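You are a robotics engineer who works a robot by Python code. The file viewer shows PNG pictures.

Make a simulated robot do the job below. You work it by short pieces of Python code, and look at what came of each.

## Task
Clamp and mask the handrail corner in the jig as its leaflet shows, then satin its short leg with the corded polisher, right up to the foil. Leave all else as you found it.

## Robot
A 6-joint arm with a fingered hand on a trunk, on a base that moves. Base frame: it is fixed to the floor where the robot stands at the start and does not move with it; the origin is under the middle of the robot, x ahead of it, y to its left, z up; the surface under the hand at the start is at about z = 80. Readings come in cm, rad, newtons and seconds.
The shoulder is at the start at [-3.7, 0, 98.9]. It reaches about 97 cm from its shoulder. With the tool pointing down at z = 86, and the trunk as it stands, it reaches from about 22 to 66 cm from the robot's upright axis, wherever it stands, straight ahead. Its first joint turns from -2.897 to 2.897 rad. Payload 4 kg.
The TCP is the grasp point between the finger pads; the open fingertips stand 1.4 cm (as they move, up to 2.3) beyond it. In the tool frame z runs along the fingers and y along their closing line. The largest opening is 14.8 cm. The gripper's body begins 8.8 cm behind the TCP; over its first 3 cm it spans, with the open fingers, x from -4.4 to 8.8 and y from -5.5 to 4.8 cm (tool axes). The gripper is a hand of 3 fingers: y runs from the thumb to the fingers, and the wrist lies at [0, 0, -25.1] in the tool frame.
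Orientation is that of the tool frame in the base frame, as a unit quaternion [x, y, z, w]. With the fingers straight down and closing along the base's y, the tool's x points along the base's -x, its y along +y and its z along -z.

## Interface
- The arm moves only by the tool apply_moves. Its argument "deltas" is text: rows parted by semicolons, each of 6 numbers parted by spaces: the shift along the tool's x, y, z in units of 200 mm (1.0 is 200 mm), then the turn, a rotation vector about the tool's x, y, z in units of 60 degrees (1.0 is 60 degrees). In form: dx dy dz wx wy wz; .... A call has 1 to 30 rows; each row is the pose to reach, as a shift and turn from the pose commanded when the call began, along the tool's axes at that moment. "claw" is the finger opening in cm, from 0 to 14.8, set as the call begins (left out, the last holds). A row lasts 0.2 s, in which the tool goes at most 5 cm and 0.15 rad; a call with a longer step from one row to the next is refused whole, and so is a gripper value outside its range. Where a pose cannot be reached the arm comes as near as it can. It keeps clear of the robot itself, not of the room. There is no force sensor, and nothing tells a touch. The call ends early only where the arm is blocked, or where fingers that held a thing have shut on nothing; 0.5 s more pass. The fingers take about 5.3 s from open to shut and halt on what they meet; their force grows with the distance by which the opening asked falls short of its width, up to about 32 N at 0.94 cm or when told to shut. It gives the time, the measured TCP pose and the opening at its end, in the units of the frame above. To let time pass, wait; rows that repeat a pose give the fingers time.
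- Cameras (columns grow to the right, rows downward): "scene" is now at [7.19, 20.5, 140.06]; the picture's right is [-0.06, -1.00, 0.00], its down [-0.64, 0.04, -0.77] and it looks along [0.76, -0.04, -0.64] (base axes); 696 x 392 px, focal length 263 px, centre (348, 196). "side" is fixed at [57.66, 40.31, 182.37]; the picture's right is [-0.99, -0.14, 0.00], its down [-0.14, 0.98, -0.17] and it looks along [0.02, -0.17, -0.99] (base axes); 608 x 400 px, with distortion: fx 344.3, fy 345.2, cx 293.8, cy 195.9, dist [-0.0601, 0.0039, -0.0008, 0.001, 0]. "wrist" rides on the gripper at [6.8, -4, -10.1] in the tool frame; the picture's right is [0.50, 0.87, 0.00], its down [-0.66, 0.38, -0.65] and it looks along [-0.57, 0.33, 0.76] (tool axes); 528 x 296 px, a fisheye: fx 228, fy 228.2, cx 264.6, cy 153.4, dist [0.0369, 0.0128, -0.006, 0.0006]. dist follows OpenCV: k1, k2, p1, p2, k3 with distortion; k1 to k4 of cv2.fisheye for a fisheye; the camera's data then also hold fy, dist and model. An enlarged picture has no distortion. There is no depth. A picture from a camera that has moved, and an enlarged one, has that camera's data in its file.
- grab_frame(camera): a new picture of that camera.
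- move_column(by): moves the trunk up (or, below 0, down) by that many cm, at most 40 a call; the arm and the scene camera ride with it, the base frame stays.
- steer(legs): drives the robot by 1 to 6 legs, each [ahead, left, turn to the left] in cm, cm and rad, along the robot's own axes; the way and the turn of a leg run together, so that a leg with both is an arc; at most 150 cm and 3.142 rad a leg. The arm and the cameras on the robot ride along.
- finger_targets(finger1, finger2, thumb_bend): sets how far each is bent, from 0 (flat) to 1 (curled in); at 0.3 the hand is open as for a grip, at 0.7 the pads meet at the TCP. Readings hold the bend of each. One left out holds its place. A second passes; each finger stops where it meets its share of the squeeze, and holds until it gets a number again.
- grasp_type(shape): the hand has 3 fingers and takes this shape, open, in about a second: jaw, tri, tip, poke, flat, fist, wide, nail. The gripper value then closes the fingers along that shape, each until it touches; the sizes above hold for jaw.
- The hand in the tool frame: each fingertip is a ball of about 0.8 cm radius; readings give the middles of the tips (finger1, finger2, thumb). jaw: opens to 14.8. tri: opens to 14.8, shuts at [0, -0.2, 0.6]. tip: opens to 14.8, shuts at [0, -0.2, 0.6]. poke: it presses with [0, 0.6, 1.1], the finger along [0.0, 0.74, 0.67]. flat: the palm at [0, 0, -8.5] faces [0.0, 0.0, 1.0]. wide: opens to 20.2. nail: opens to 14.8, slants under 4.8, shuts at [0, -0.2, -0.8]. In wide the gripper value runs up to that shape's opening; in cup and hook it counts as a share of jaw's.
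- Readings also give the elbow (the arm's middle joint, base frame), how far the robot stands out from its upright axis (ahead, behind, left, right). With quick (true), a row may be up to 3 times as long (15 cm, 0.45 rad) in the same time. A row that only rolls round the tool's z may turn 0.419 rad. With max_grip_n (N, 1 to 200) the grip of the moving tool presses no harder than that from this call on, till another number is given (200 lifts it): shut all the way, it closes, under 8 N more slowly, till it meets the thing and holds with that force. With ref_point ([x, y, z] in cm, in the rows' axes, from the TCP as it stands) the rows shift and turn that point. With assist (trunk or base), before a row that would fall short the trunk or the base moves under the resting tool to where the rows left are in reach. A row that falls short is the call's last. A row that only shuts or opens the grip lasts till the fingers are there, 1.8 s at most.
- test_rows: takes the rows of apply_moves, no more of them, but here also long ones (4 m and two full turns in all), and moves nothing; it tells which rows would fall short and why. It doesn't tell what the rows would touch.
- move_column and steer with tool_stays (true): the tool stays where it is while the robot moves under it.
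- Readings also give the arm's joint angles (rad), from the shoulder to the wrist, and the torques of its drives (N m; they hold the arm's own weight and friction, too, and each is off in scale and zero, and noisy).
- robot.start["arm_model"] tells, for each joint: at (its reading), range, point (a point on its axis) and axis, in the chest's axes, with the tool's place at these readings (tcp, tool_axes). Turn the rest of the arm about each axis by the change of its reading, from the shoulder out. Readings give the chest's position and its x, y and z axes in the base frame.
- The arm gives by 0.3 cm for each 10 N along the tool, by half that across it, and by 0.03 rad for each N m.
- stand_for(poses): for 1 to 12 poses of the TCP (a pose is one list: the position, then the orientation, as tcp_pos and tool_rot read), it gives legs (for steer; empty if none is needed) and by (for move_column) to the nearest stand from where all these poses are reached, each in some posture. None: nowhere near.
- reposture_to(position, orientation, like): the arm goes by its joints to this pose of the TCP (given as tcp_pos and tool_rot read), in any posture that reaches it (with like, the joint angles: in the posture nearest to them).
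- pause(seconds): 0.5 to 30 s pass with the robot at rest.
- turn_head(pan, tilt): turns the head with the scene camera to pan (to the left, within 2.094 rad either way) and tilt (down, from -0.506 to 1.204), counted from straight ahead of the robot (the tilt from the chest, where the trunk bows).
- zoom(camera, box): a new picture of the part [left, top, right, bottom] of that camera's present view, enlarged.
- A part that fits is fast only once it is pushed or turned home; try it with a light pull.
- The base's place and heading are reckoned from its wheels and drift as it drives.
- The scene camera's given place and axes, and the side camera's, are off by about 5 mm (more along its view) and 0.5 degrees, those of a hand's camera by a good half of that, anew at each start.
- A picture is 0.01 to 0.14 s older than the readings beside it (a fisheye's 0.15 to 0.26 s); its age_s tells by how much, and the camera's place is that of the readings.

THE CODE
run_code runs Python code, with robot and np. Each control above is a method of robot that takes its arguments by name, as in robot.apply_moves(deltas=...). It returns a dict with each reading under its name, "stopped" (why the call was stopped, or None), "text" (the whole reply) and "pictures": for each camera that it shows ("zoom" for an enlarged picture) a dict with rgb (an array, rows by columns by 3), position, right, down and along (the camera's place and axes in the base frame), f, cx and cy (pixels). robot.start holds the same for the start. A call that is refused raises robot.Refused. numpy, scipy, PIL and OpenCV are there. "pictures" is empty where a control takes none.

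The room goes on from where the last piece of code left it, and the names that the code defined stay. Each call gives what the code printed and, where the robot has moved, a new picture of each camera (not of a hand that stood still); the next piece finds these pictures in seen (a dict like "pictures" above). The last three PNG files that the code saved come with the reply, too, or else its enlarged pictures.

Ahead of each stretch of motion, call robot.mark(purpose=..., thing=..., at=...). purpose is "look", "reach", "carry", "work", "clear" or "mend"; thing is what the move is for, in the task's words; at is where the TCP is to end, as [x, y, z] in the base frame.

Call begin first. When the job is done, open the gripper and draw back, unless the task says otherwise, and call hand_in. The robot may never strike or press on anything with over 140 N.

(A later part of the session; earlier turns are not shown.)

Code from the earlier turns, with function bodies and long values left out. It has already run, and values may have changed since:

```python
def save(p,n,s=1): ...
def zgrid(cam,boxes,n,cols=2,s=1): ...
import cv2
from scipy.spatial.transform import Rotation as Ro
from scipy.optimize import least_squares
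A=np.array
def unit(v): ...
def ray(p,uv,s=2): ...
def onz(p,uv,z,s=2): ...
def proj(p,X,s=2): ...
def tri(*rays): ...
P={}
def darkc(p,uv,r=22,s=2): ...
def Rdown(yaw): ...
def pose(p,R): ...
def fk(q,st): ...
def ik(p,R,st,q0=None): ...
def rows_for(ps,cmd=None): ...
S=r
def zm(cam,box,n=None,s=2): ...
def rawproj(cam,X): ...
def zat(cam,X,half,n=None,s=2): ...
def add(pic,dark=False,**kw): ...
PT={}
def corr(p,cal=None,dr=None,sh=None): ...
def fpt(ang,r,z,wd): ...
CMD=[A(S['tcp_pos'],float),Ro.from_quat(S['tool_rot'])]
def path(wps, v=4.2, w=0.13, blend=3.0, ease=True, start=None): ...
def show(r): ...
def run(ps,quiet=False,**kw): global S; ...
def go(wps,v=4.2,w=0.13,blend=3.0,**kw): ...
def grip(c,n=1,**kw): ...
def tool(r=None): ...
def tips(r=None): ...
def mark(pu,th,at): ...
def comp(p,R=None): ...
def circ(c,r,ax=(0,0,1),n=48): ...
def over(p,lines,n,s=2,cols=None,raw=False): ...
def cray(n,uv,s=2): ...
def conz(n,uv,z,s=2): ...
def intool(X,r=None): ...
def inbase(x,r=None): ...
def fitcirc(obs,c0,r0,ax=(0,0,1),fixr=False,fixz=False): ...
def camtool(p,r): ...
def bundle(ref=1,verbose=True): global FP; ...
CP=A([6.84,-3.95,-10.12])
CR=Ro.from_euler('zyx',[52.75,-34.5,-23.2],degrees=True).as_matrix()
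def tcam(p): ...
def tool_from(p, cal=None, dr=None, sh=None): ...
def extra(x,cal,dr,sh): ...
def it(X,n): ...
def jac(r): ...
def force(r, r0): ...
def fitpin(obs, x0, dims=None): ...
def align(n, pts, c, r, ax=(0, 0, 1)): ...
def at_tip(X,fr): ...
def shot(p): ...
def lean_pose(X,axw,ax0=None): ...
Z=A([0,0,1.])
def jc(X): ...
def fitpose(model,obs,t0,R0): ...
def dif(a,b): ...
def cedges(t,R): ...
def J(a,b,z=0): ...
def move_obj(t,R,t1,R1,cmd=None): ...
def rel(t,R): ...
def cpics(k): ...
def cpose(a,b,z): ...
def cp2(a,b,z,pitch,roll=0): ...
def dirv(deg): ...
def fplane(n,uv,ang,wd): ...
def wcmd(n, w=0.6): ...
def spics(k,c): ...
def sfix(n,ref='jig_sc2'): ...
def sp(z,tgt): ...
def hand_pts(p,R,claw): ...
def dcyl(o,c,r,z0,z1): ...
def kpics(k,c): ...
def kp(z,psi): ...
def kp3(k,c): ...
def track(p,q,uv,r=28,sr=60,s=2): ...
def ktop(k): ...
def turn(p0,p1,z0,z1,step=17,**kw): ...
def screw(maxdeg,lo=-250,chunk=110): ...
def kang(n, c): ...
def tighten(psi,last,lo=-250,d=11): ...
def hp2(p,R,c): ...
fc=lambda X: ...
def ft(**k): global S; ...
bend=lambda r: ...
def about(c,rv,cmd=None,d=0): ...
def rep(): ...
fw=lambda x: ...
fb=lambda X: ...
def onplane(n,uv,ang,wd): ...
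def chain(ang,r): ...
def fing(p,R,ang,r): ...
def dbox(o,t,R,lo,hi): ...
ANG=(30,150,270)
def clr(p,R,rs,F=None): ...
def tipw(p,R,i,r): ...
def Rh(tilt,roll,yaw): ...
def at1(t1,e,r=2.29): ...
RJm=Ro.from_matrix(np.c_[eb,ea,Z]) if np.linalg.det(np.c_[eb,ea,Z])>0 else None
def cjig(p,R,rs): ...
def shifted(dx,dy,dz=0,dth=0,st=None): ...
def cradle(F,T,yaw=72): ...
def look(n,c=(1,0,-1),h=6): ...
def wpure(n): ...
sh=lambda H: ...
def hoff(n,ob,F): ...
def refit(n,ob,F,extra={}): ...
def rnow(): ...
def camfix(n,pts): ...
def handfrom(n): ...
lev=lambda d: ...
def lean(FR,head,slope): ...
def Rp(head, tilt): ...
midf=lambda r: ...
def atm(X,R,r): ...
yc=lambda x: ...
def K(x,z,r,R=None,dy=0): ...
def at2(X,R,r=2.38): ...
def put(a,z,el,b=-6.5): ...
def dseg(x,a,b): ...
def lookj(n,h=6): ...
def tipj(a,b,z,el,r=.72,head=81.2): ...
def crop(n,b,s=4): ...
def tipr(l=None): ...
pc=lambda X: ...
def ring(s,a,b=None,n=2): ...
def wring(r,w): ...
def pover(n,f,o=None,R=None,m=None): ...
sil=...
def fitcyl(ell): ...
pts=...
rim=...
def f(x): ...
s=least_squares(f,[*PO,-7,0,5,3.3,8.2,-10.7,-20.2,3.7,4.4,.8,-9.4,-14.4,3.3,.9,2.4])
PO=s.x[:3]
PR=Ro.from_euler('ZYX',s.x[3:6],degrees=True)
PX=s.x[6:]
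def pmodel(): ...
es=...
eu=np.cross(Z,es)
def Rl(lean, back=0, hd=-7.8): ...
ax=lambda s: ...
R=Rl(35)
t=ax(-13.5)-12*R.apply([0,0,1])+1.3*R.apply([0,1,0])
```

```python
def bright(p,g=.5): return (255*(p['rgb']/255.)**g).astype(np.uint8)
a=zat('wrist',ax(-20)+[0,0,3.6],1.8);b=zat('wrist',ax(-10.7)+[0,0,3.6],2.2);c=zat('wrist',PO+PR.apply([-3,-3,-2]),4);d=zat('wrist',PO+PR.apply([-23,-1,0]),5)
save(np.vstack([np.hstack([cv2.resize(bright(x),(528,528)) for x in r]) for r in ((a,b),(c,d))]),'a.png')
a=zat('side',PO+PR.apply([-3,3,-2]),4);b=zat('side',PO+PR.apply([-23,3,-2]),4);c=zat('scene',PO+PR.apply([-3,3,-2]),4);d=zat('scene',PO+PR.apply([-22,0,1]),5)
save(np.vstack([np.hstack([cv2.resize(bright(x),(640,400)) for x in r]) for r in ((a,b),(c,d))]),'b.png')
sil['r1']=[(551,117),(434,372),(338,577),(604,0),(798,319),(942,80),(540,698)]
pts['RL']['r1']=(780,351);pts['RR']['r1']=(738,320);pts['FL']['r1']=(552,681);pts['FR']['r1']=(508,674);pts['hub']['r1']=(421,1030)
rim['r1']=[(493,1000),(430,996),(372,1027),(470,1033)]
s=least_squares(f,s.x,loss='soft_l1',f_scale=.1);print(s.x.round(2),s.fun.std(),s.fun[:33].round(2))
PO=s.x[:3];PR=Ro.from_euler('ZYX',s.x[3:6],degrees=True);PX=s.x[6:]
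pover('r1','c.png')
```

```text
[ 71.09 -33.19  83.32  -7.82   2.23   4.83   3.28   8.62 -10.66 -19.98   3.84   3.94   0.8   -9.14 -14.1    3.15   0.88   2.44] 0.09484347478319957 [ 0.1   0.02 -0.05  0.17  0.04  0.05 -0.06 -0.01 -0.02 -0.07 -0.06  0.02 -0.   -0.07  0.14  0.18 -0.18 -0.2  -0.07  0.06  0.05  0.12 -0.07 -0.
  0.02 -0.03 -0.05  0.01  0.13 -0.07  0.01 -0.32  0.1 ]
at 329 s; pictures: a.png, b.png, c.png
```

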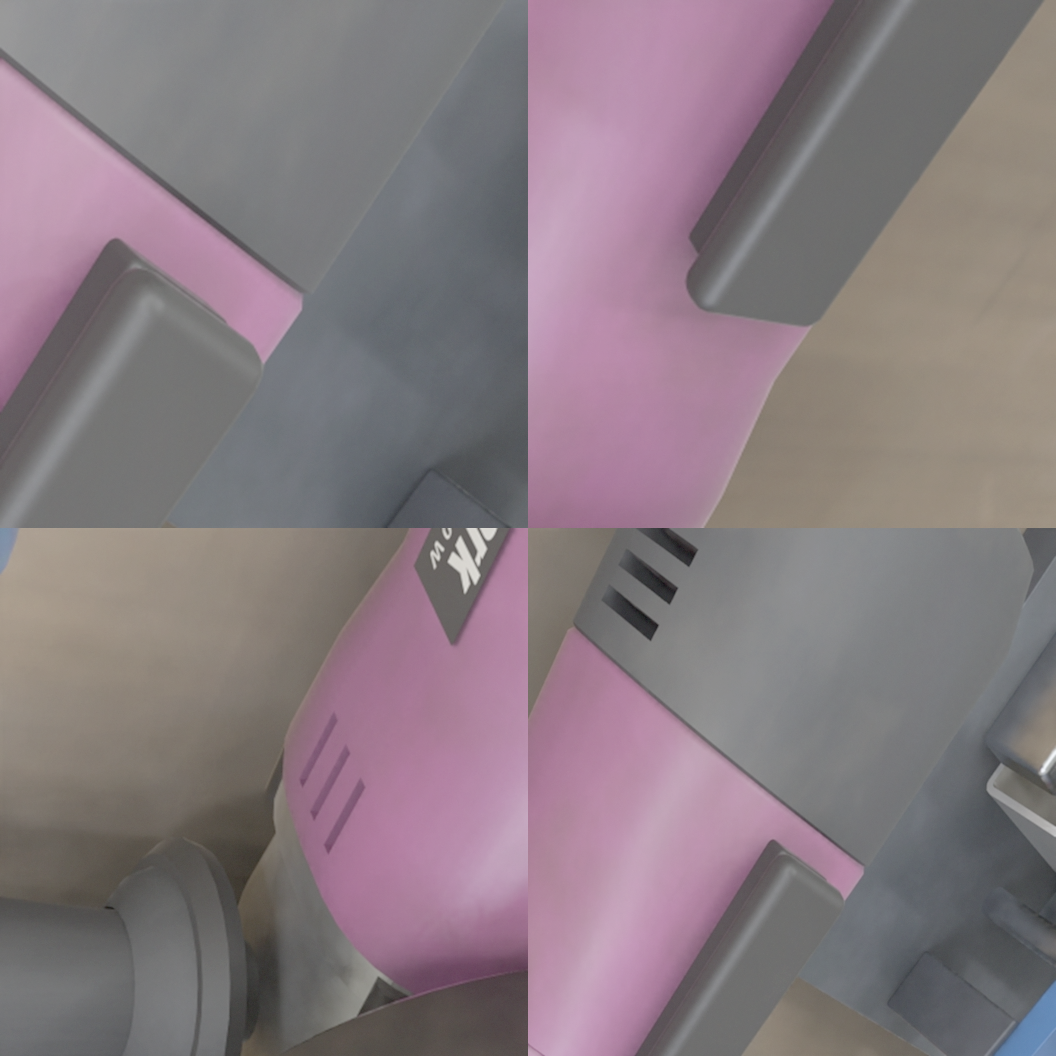

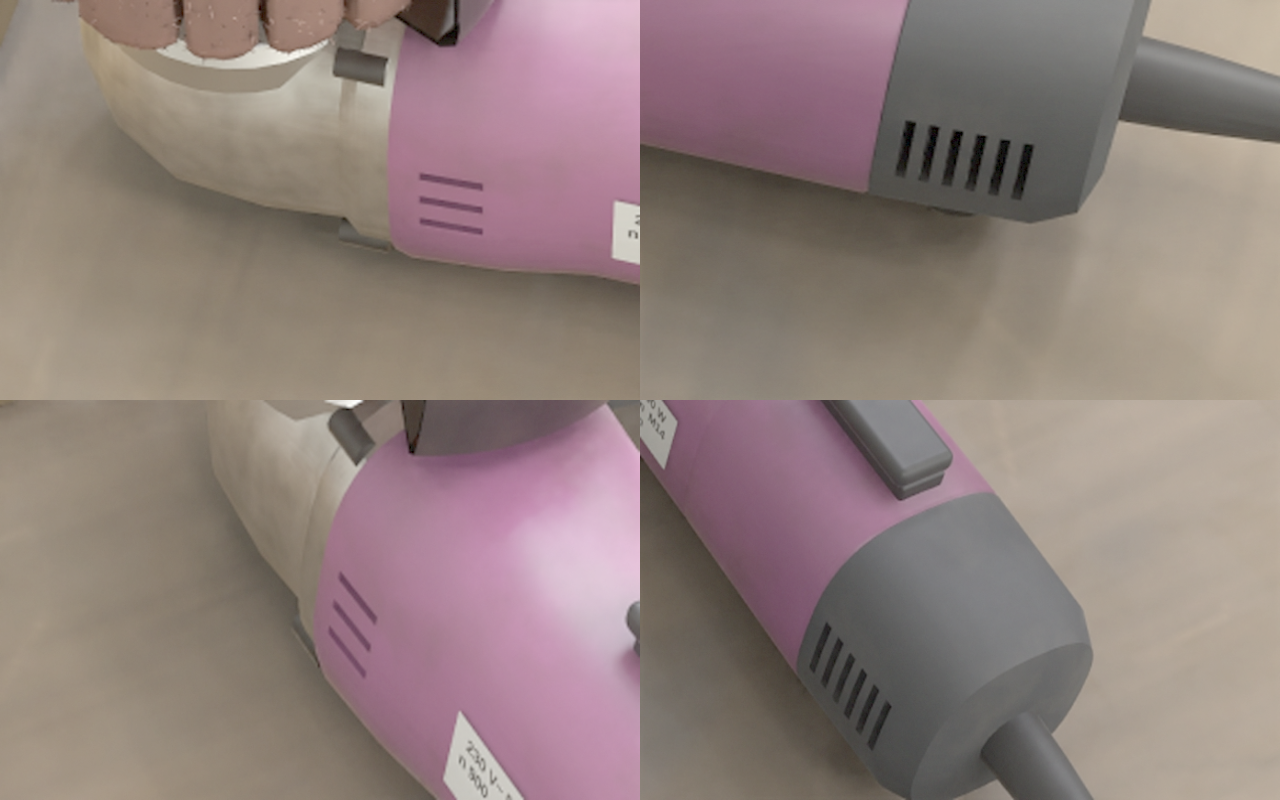

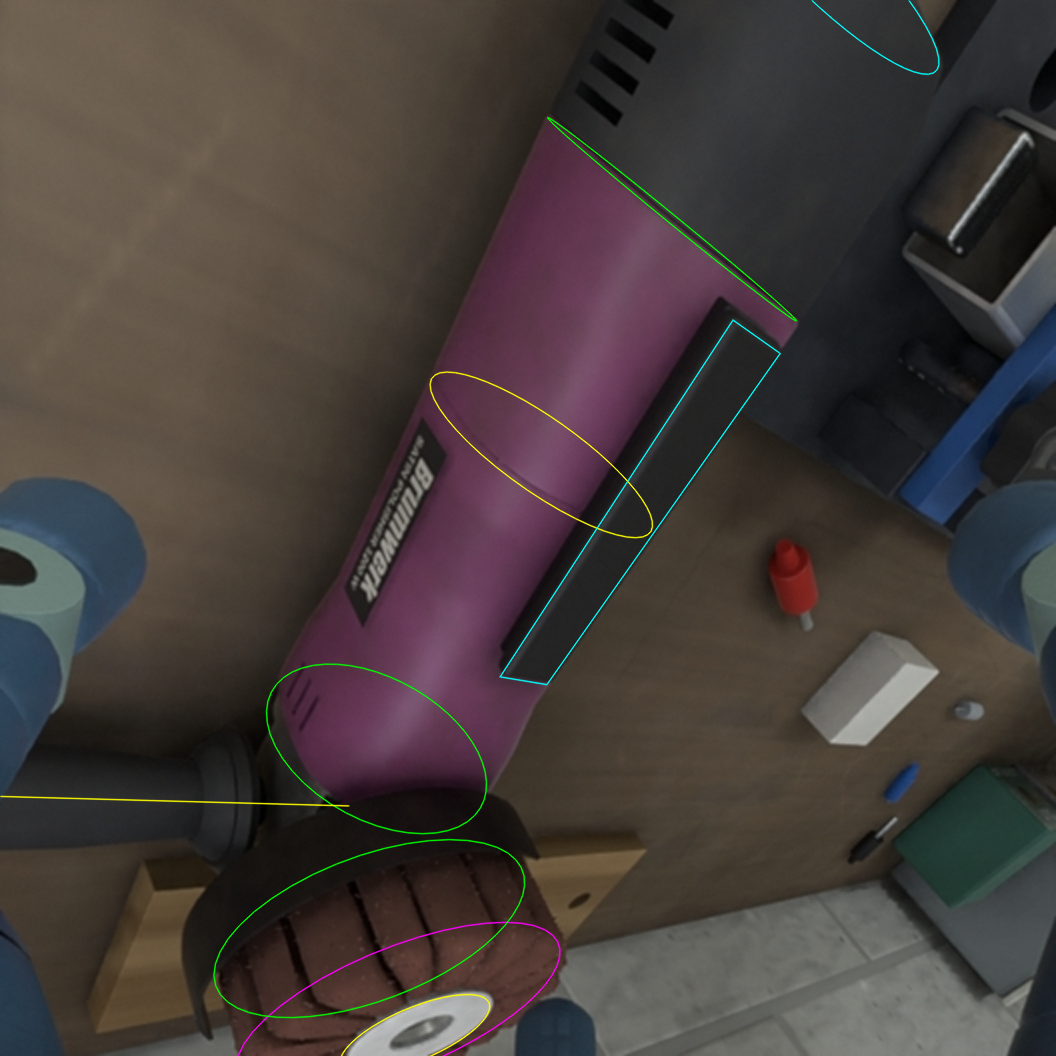

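```python
PO0,PR0=PO.copy(),PR
print('plate corner',conz('r1',(748,415),81.05),jc(conz('r1',(748,415),81.05)))
print('board',conz('r1',(640,835),79.9),conz('r1',(147,861),79.9))
print('plug',conz('r1',(789,545),80.6),conz('r1',(807,625),80.4))
def onw(n,uv,w):
    c,d=cray(n,uv);c=pc(c);d=PR.inv().apply(d);return c+d*(w-c[2])/d[2]
g=pc(tri(cray('pol_side3',(426,264)),cray('pol_sc4',(603,266)),cray('r1',(538,859)))[0]);print('guard end top',g,np.hypot(*g[:2]))
g2=pc(tri(cray('pol_side3',(424,322)),cray('pol_sc4',(599,302)))[0]);print('guard end bot',g2)
for uv in [(210,1039),(400,862),(260,915),(203,990)]:
    x=onw('r1',uv,g[2]);print(x,np.hypot(*x[:2]),np.degrees(np.arctan2(x[1],x[0])))
for s_ in (-25,-20,-14,-5,0): print(s_,ax(s_),jc(ax(s_)))
P['r1s']=zm('scene',[350,95,470,230],'a.png')
P['r1h']=zat('wrist',PO+PR.apply([0,-2,5]),11,'b.png');wcmd('r1h')
```

```text
plate corner [ 55.06 -21.29  81.05] [ 27.03 -14.38   0.  ]
board [81.71 -8.23 79.9 ] [ 76.04 -38.47  79.9 ]
plug [ 59.78 -13.86  80.6 ] [64.18 -7.78 80.4 ]
guard end top [-5.55  2.71  5.95] 6.176275793721629
guard end bot [-5.42  2.46  3.68]
[ 3.55 -4.84  5.95] 5.999861282473035 -53.70162410094631
[-5.57 -2.19  5.95] 5.983065066751292 -158.54707081104522
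[-3.4  -5.35  5.95] 6.336676175596031 -122.40405834669849
[ 0.29 -5.86  5.95] 5.866160480249193 -87.16788808260655
-25 [ 46.34 -29.79  84.3 ] [36.76 -7.06  3.25]
-20 [ 51.29 -30.47  84.1 ] [ 36.67 -12.06   3.05]
-14 [ 57.23 -31.29  83.87] [ 36.57 -18.05   2.82]
-5 [ 66.14 -32.51  83.52] [ 36.42 -27.05   2.47]
0 [ 71.09 -33.19  83.32] [ 36.34 -32.04   2.27]
at 329 s; pictures: a.png, b.png
```

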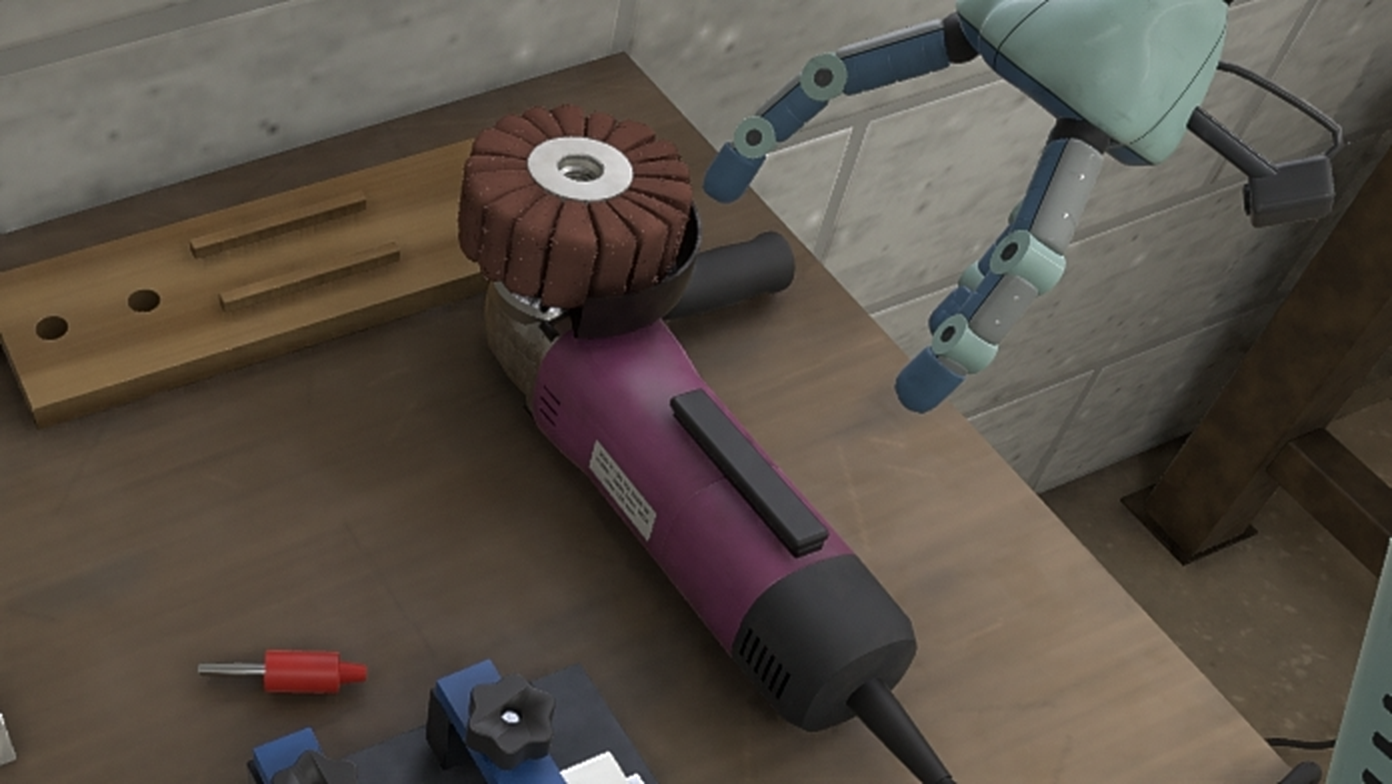

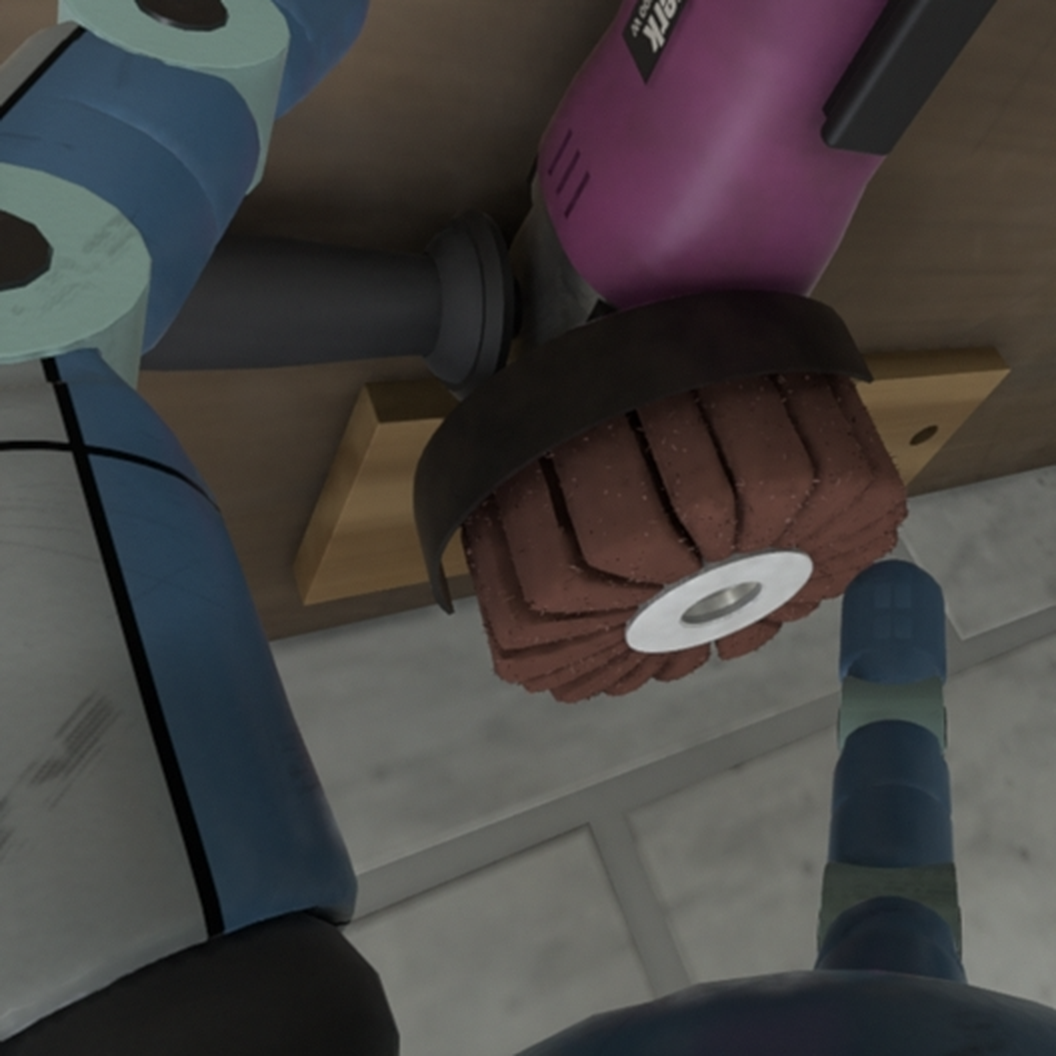

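```python
def hand(p,R,rs):
    d={n:fing(p,R,a,r) for n,a,r in zip(('f1','f2','th'),ANG,rs)}
    pal=[np.r_[fpt(a,rr,z,0),1.0] for a in range(0,360,20) for rr,z in((1.2,-9.5),(3.0,-9.7),(3.8,-11),(3.6,-13))]+[np.r_[0,0,z,r] for z,r in((-15,3.8),(-18,3.5),(-22,4),(-25,5))]
    cam=[np.r_[CP+CR@A([i,j,k]),.3] for i in(-1,1) for j in(-1,1) for k in(-.3,-2.2)]+[np.r_[5,-2.9,-12.5,.8]]
    for n,o in(('palm',pal),('cam',cam)):
        o=A(o);o[:,:3]=R.apply(o[:,:3])+p;d[n]=o
    return d
def dpol(o,O,R):
    x=R.inv().apply(o[:,:3]-O);r=o[:,3];rho=np.hypot(x[:,1],x[:,2])
    def cmb(a,b): return np.where((a>0)|(b>0),np.hypot(np.maximum(a,0),np.maximum(b,0)),np.maximum(a,b))
    body=cmb(rho-np.interp(x[:,0],[-25,-24.2,-9,-5,-3.2,0,3],[2.85,3.3,3.3,3.85,3.8,3.2,2]),np.maximum(-25-x[:,0],x[:,0]-3))-r
    rw=np.hypot(x[:,0],x[:,1]);rh=np.hypot(x[:,0]+1,x[:,2])
    gu=cmb(rw-6.15,np.maximum(3.7-x[:,2],x[:,2]-6))-r;wh=cmb(rw-5.3,np.maximum(4.4-x[:,2],x[:,2]-8.5))-r
    ha=np.minimum(cmb(rh-1.7,np.maximum(-14-x[:,1],x[:,1]+3)),cmb(rh-2.4,np.maximum(-5.5-x[:,1],x[:,1]+3)))-r
    return dict(body=body.min(),pad=dbox(o,O,R,[-20,-.8,3],[-10.6,.8,3.92]),guard=gu.min(),wheel=wh.min(),handle=ha.min())
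def denv(o):
    B=lambda a0,a1,b0,b1,z:dbox(o,PT['hB'],RJm,[b0,a0,-1.2],[b1,a1,z])
    return dict(table=(o[:,2]-o[:,3]).min()-79.9,jig=min(B(-3,27,-14.4,6,0),B(1.3,26.5,-8.5,-4.5,4),B(1.3,5.3,-8.5,3.7,4),B(12.6,23.1,-14,-6,5),dcyl(o,J(13.85,-10.1,0),1.8,81,88),dcyl(o,J(21.82,-10.1,0),1.8,81,88)))
def clr(ps,rs,pols=None,lim=3):
    out={}
    for i,(p,R) in enumerate(ps):
        O,Q=(PO,PR) if pols is None else pols[i]
        for n,o in hand(p,R,rs).items():
            for k,v in {**dpol(o,O,Q),**denv(o)}.items():
                if v<out.get((n,k),(lim,))[0]: out[(n,k)]=(round(float(v),2),i)
    print(' '.join('%s-%s %.2f@%d;'%(*k,*v) for k,v in out.items()))
def Ra(lean,back=0,hd=-7.8,spin=180): return Rl(lean,back,hd)*Ro.from_euler('z',spin,degrees=True)
def gp(R,s_,yc,zc): return ax(s_)-R.apply([0,yc,zc])
OFF=A([.17,-.17,0])
R1=Ra(39,-1);G1=gp(R1,-15,-.75,.5)
clr([(G1,R1)],[7.3]*3);print(G1,ik(G1,R1,S,[.75,.42,0,1.5,.55,1.5,.6]))
back=lambda p,R,d:p-d*R.apply([0,0,1])
ps=path([(back(G1,R1,11)-.8*R1.apply([0,1,0]),Ra(37,0,spin=90)),(back(G1,R1,7.5)+.3*R1.apply([0,1,0]),R1),(back(G1,R1,1.5)+.3*R1.apply([0,1,0]),R1)],v=3,w=.145,blend=3)
print(len(ps));clr(ps,[7.3]*3)
print(robot.test_rows(deltas=rows_for(ps))['text'])
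```

```text
f1-body 0.06@0; f1-table 0.25@0; f2-body 0.42@0; f2-table 0.43@0; th-body 2.30@0; th-pad 2.36@0; cam-wheel 2.70@0;
[ 56.13 -32.04  83.82] (array([0.69, 0.51, 0.  , 1.73, 0.62, 1.33, 0.5 ]), 0.0)
26
f2-wheel 2.85@3; f1-wheel 2.89@16; f1-guard 2.53@18; f1-body 0.60@25; f2-body 0.91@25; th-pad 2.25@25; f1-table 1.23@25; f2-table 1.40@25; th-body 2.28@25;
every row is in reach
fingertips at the last pose, as now bent (base frame): [[62.1, -36.6, 81.9], [49.6, -35.0, 82.0], [57.0, -27.3, 88.9]]
at 329 s; pictures: scene, wrist, side
```

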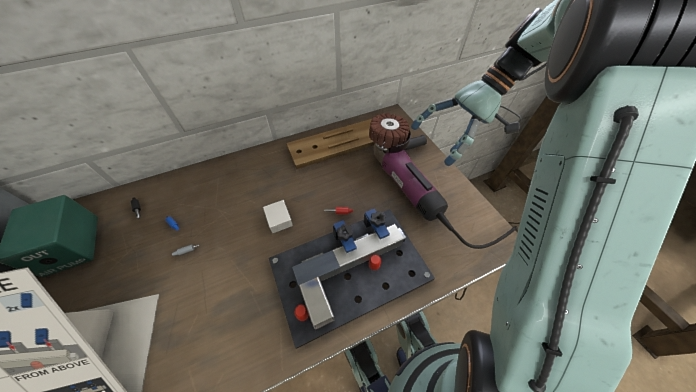

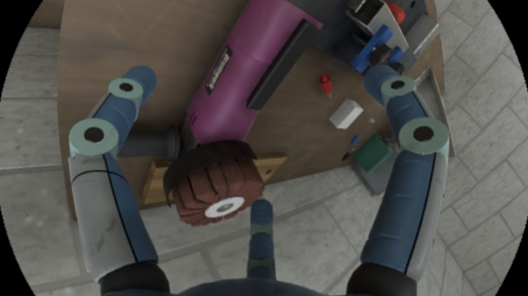

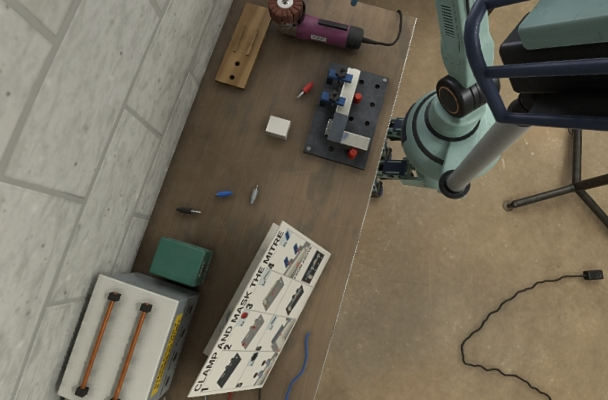

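```python
mark('reach','corded polisher',G1)
run([(p-OFF*min(1,(i+1)/10),R) for i,(p,R) in enumerate(ps)])
clr([(G1,R1)],[7.3,7.3,4.8])
P['r2']=zat('wrist',ax(-15),12,'a.png');wcmd('r2');pover('r2','a.png',m=[pmodel()[i] for i in (0,1,2,6)])
P['r2s']=zat('scene',ax(-13),14,'b.png');P['r2d']=zat('side',ax(-13),16,'c.png')
clr([tool()],rnow())
```

```text
t 334.7 tcp [56.05, -33.13, 84.7] err [ 0.23 -0.09 -0.1 ] rot [ 0.17 -0.18 -0.04] w 13.06 stopped None
  bend [0.35, 0.35, 0.35] tips [[6.32, 3.75, 0.57], [-6.31, 3.69, 0.66], [0.06, -7.35, 0.63]] 
  q [0.703, 0.51, 0.0, 1.695, 0.614, 1.367, 0.506] tau [3.04, -27.0, 0.62, -7.48, 0.32, 0.76, -0.03] chest [15.8, -8.95, 99.48]
f1-body 0.06@0; f1-table 0.25@0; f2-body 0.42@0; f2-table 0.43@0; th-body -0.07@0; th-pad 0.89@0; cam-wheel 2.70@0;
f1-body 0.56@0; f1-table 1.12@0; f2-body 0.88@0; f2-table 1.27@0; th-body 2.32@0; th-pad 2.26@0;
at 335 s; pictures: scene, wrist, side, a.png, b.png, c.png
```

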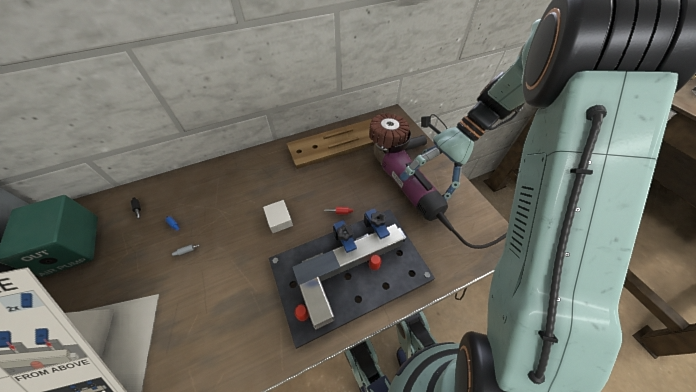

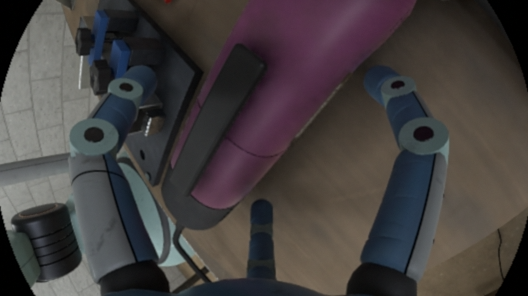

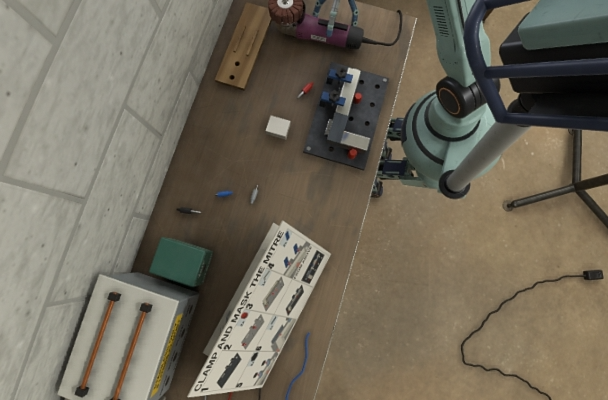

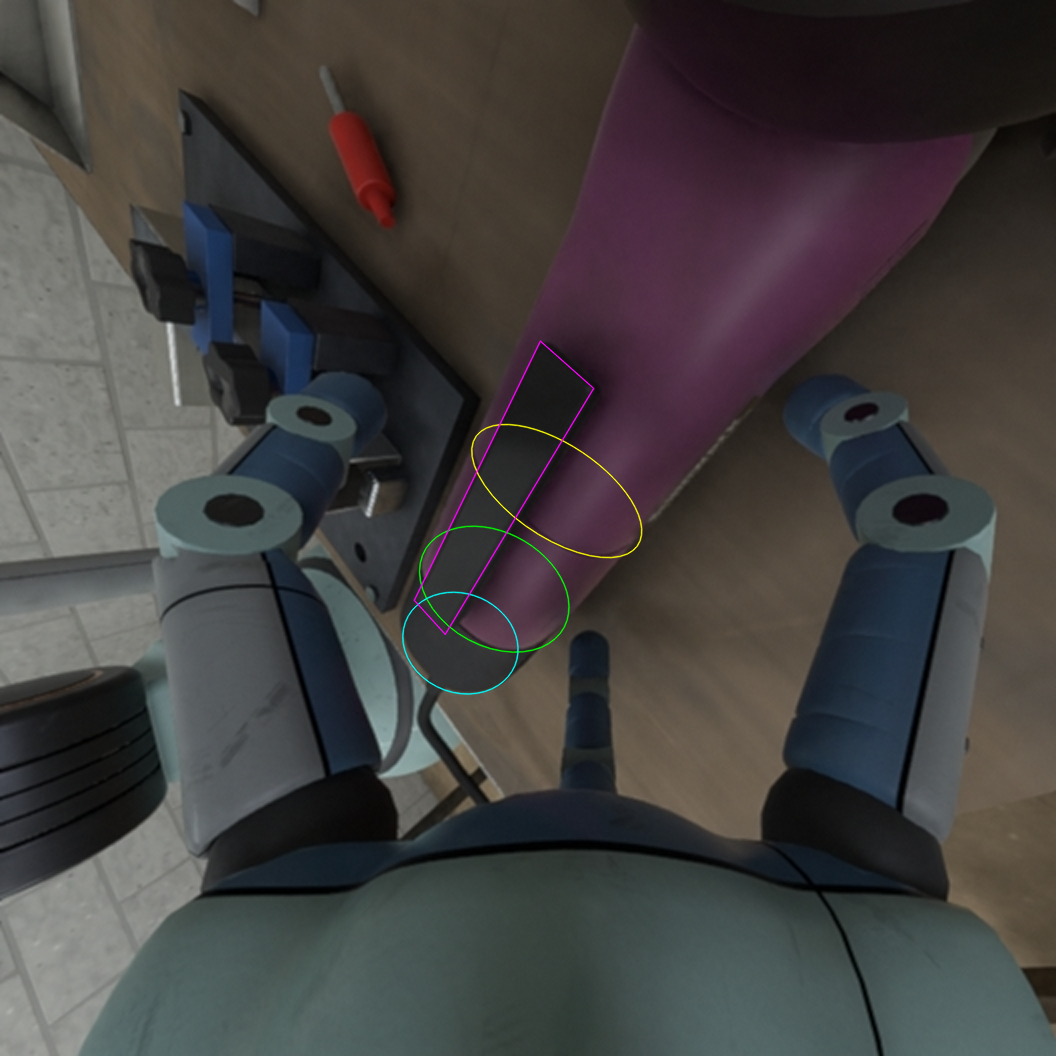

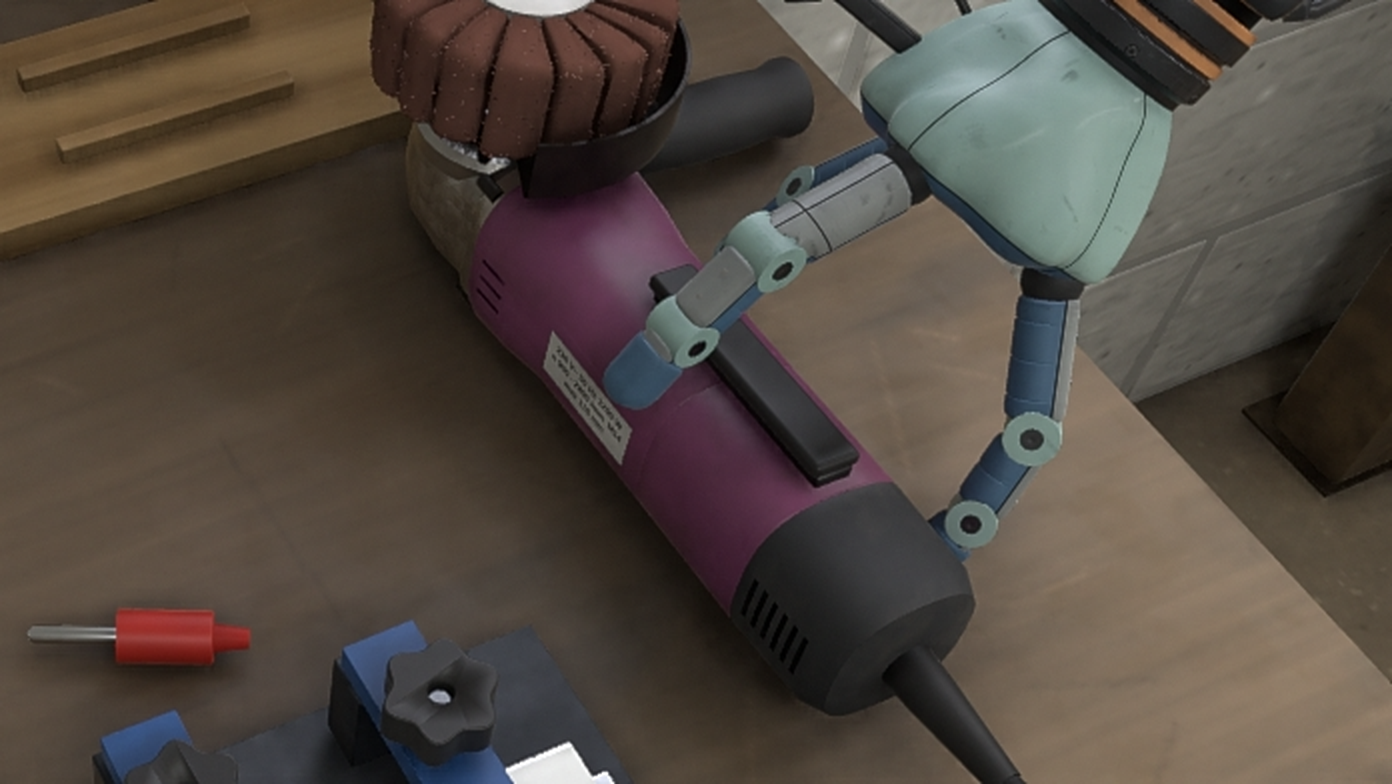

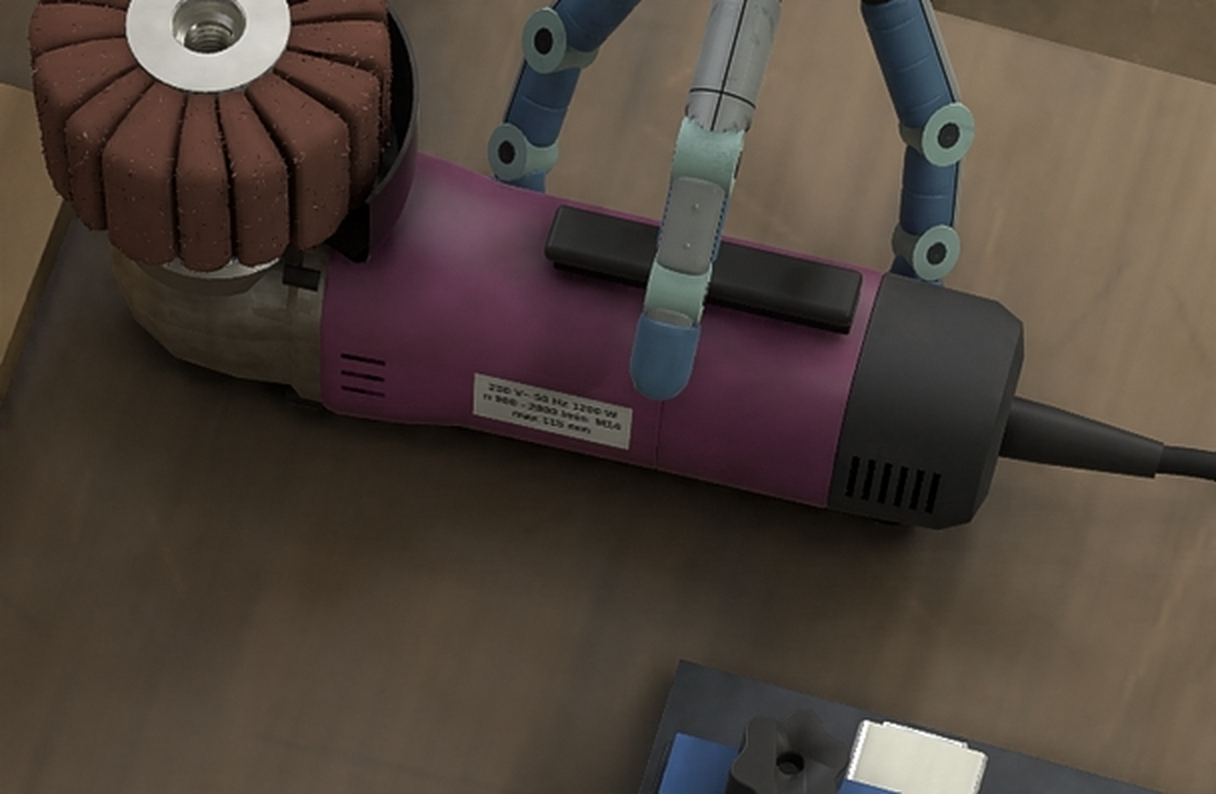

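```python
go([(G1-OFF+.15*R1.apply([0,1,0])+[0,0,.15],R1)],v=1);S_a=S
ft(finger1=bend(5.3),finger2=bend(5.0),thumb_bend=bend(3.2));print(tipr().round(2),force(S,S_a));print(S['text'][:300])
def lookp(n,c=None):
    c=ax(-13) if c is None else c
    P[n]=zat('wrist',c,12,'a.png');wcmd(n)
    P[n+'s']=zat('scene',c+[0,0,2],17,'b.png');P[n+'d']=zat('side',c+[2,0,0],17,'c.png')
lookp('r3')
```

```text
t 335.7 tcp [56.15, -32.14, 83.88] err [ 0.21 -0.15  0.  ] rot [ 0.01 -0.32  0.04] w 13.06 stopped None
  bend [0.35, 0.35, 0.35] tips [[6.32, 3.75, 0.57], [-6.31, 3.69, 0.66], [0.06, -7.35, 0.63]] 
  q [0.688, 0.508, 0.0, 1.726, 0.625, 1.333, 0.497] tau [1.75, -26.07, 0.69, -6.45, 0.41, 0.74, -0.03] chest [15.79, -8.95, 99.48]
t 337.0 tcp [56.18, -32.0, 83.83] err [ 0.24 -0.01 -0.05] rot [ 0.   -0.46  0.11] w 8.13 stopped None
  bend [0.38, 0.43, 0.54] tips [[5.57, 3.67, 0.58], [-4.76, 3.24, 0.6], [-0.07, -4.1, 0.65]] 
  q [0.686, 0.506, 0.0, 1.731, 0.628, 1.33, 0.494] tau [3.76, -25.87, 0.81, -7.94, -0.02, -0.25, 0.01] chest [15.78, -8.9, 99.48]
[[ 6.66  0.39  0.58]
 [ 5.74 -0.43  0.6 ]
 [ 4.1  -0.07  0.65]] [ 0.14 -5.26 -1.11]
time_s: 337.0
tcp_pos: [56.18, -32.0, 83.83]
tool_rot: [0.941, -0.059, 0.018, -0.334]
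gripper_width: 8.13
shape: fingers
bend: [0.38, 0.43, 0.54]
fingertips: [[5.57, 3.67, 0.58], [-4.76, 3.24, 0.6], [-0.07, -4.1, 0.65]]
joint angles: [0.686, 0.506, 0.0, 1.731, 0.628, 1.33, 0.494]
joint torques: [3.7
at 337 s; pictures: scene, wrist, side, a.png, b.png, c.png
```

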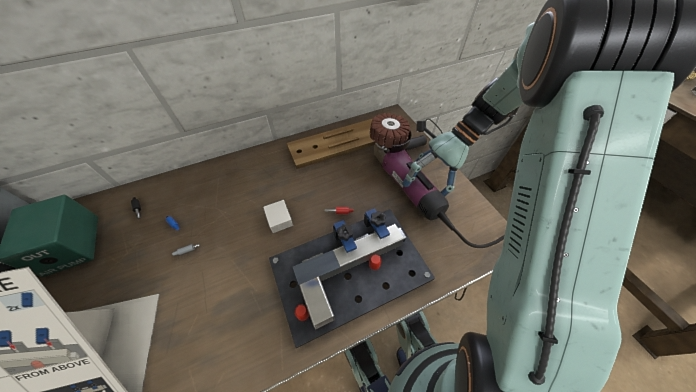

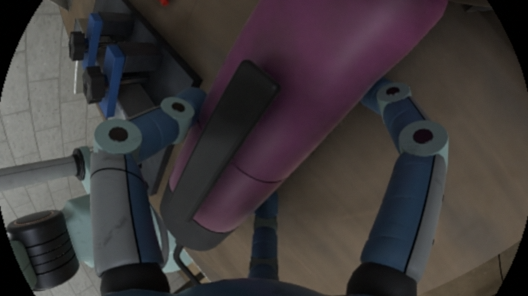

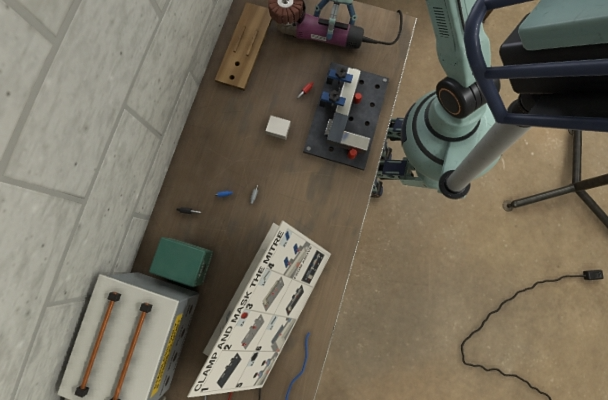

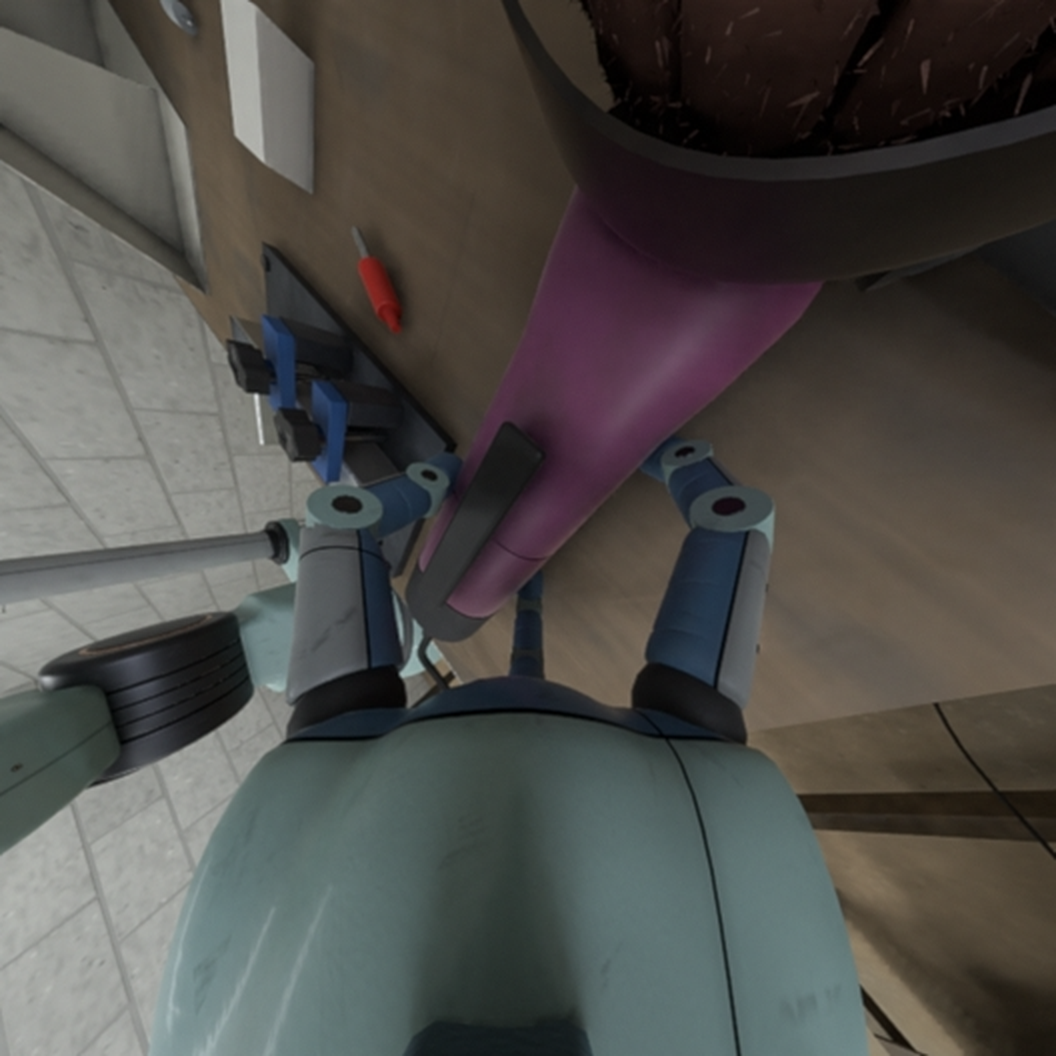

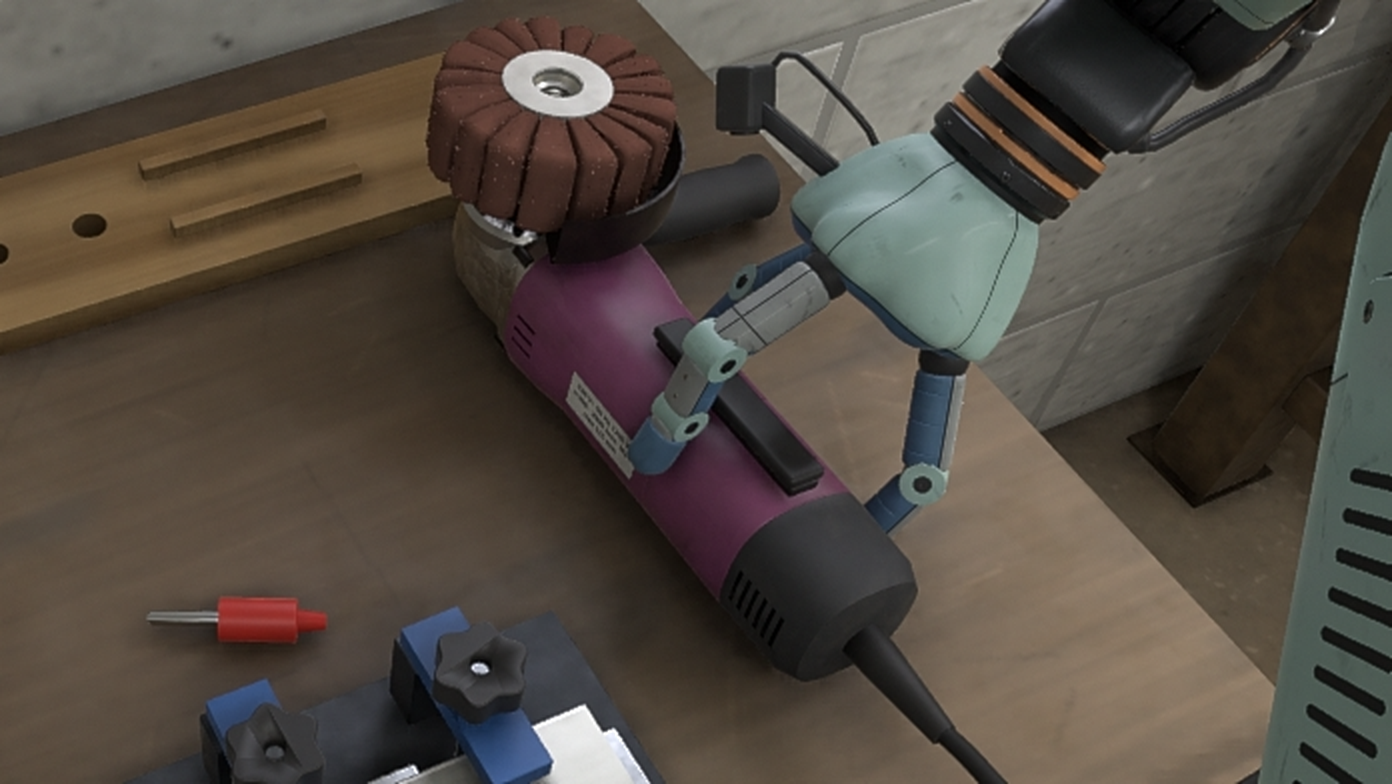

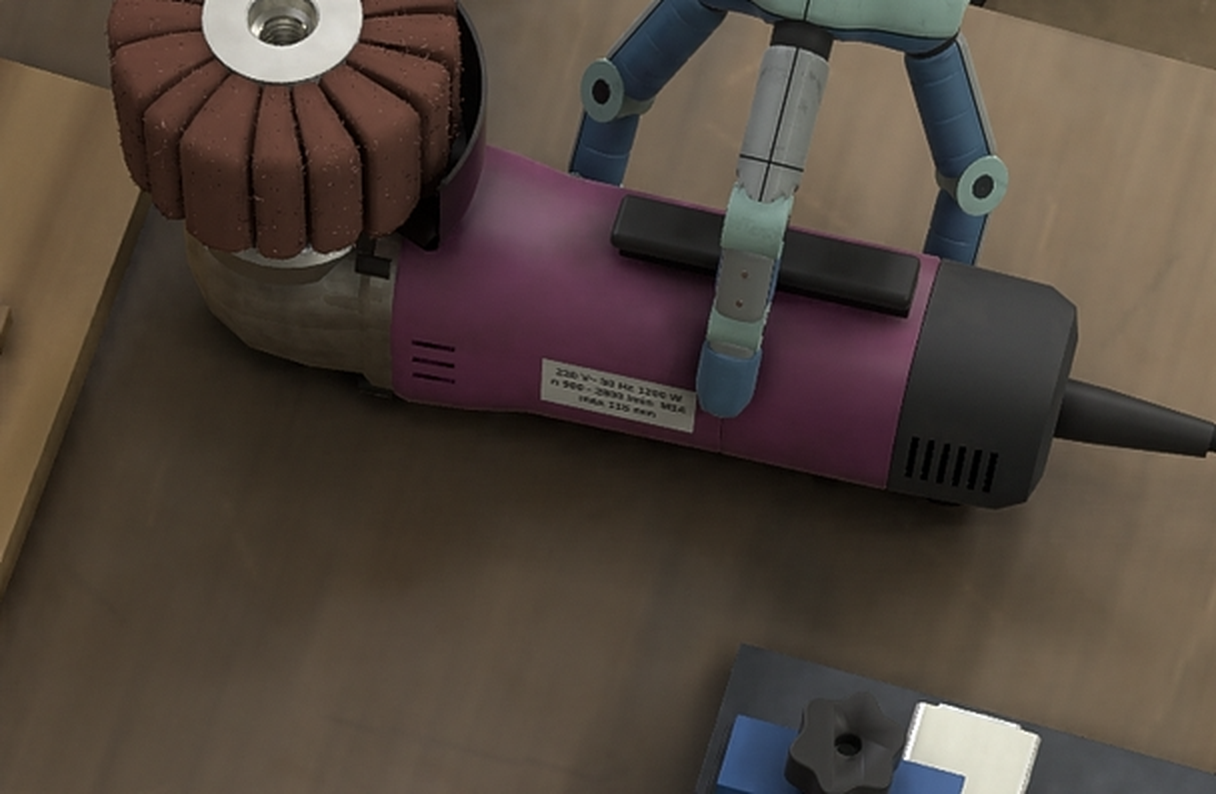

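```python
def attach():
    global HG
    HG=(PR.inv().apply(CMD[0]+OFF-PO),PR.inv()*CMD[1])
def hfor(O,Q): return (O+Q.apply(HG[0])-OFF,Q*HG[1])
def pfor(p=None,R=None):
    p=CMD[0] if p is None else p;R=R or CMD[1]
    Q=R*HG[1].inv();return (p+OFF-Q.apply(HG[0]),Q)
attach()
def rollpose(t):
    Q=Ro.from_euler('ZYX',[-7.8+4*t,2.23-3.0*t**3+1.0*np.sin(np.pi*t),4.83-77*t],degrees=True)
    c=PO0+PR0.apply([-4.5,0,0])+eu*4.7*t+Z*(.05+.15*np.sin(np.pi*t))*min(1,4*t)
    return c-Q.apply([-4.5,0,0]),Q
def ease(a,b,n):
    k=np.arange(n);sp=np.minimum(1,np.minimum((k+1)/3,(n-k)/3));return a+(b-a)*np.cumsum(sp)/sp.sum()
pl=[rollpose(t) for t in ease(0,1,16)];ps=[hfor(*x) for x in pl]
clr([(p+OFF,R) for p,R in ps],rnow(),pl);print(ik(*ps[-1],S))
mark('carry','corded polisher',ps[-1][0])
ps=[hfor(*rollpose(t)) for t in ease(0,.65,11)]
run(ps);PO,PR=pfor();print(tipr().round(2))
lookp('r4');pover('r4s','b.png');pover('r4d','c.png')
```

```text
f1-body -0.12@15; f1-table 0.63@0; f2-body -0.31@15; f2-table 1.07@0; th-body -0.83@0; th-pad 0.34@0; cam-wheel 2.78@0; th-table 0.67@15; th-jig 1.59@15; palm-jig 2.97@15;
(array([-0.09,  0.19,  0.  ,  2.22, -1.04,  0.82,  2.4 ]), 0.0)
t 339.7 tcp [56.66, -29.3, 84.54] err [ 0.25 -0.2  -0.32] rot [ 0.03 -0.33  0.41] w 8.04 stopped None
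  bend [0.37, 0.42, 0.56] tips [[5.68, 4.15, 0.59], [-4.68, 3.73, 0.63], [-0.01, -3.56, 0.72]] 
  q [0.23, 0.147, 0.0, 2.086, -0.227, 0.691, 1.419] tau [1.3, -24.99, 0.75, -12.3, -0.2, -0.65, 0.1] chest [15.8, -8.96, 99.48]
[[ 6.99  0.75  0.59]
 [ 5.92 -0.89  0.63]
 [ 3.56 -0.01  0.72]]
at 340 s; pictures: scene, wrist, side, a.png, b.png, c.png
```

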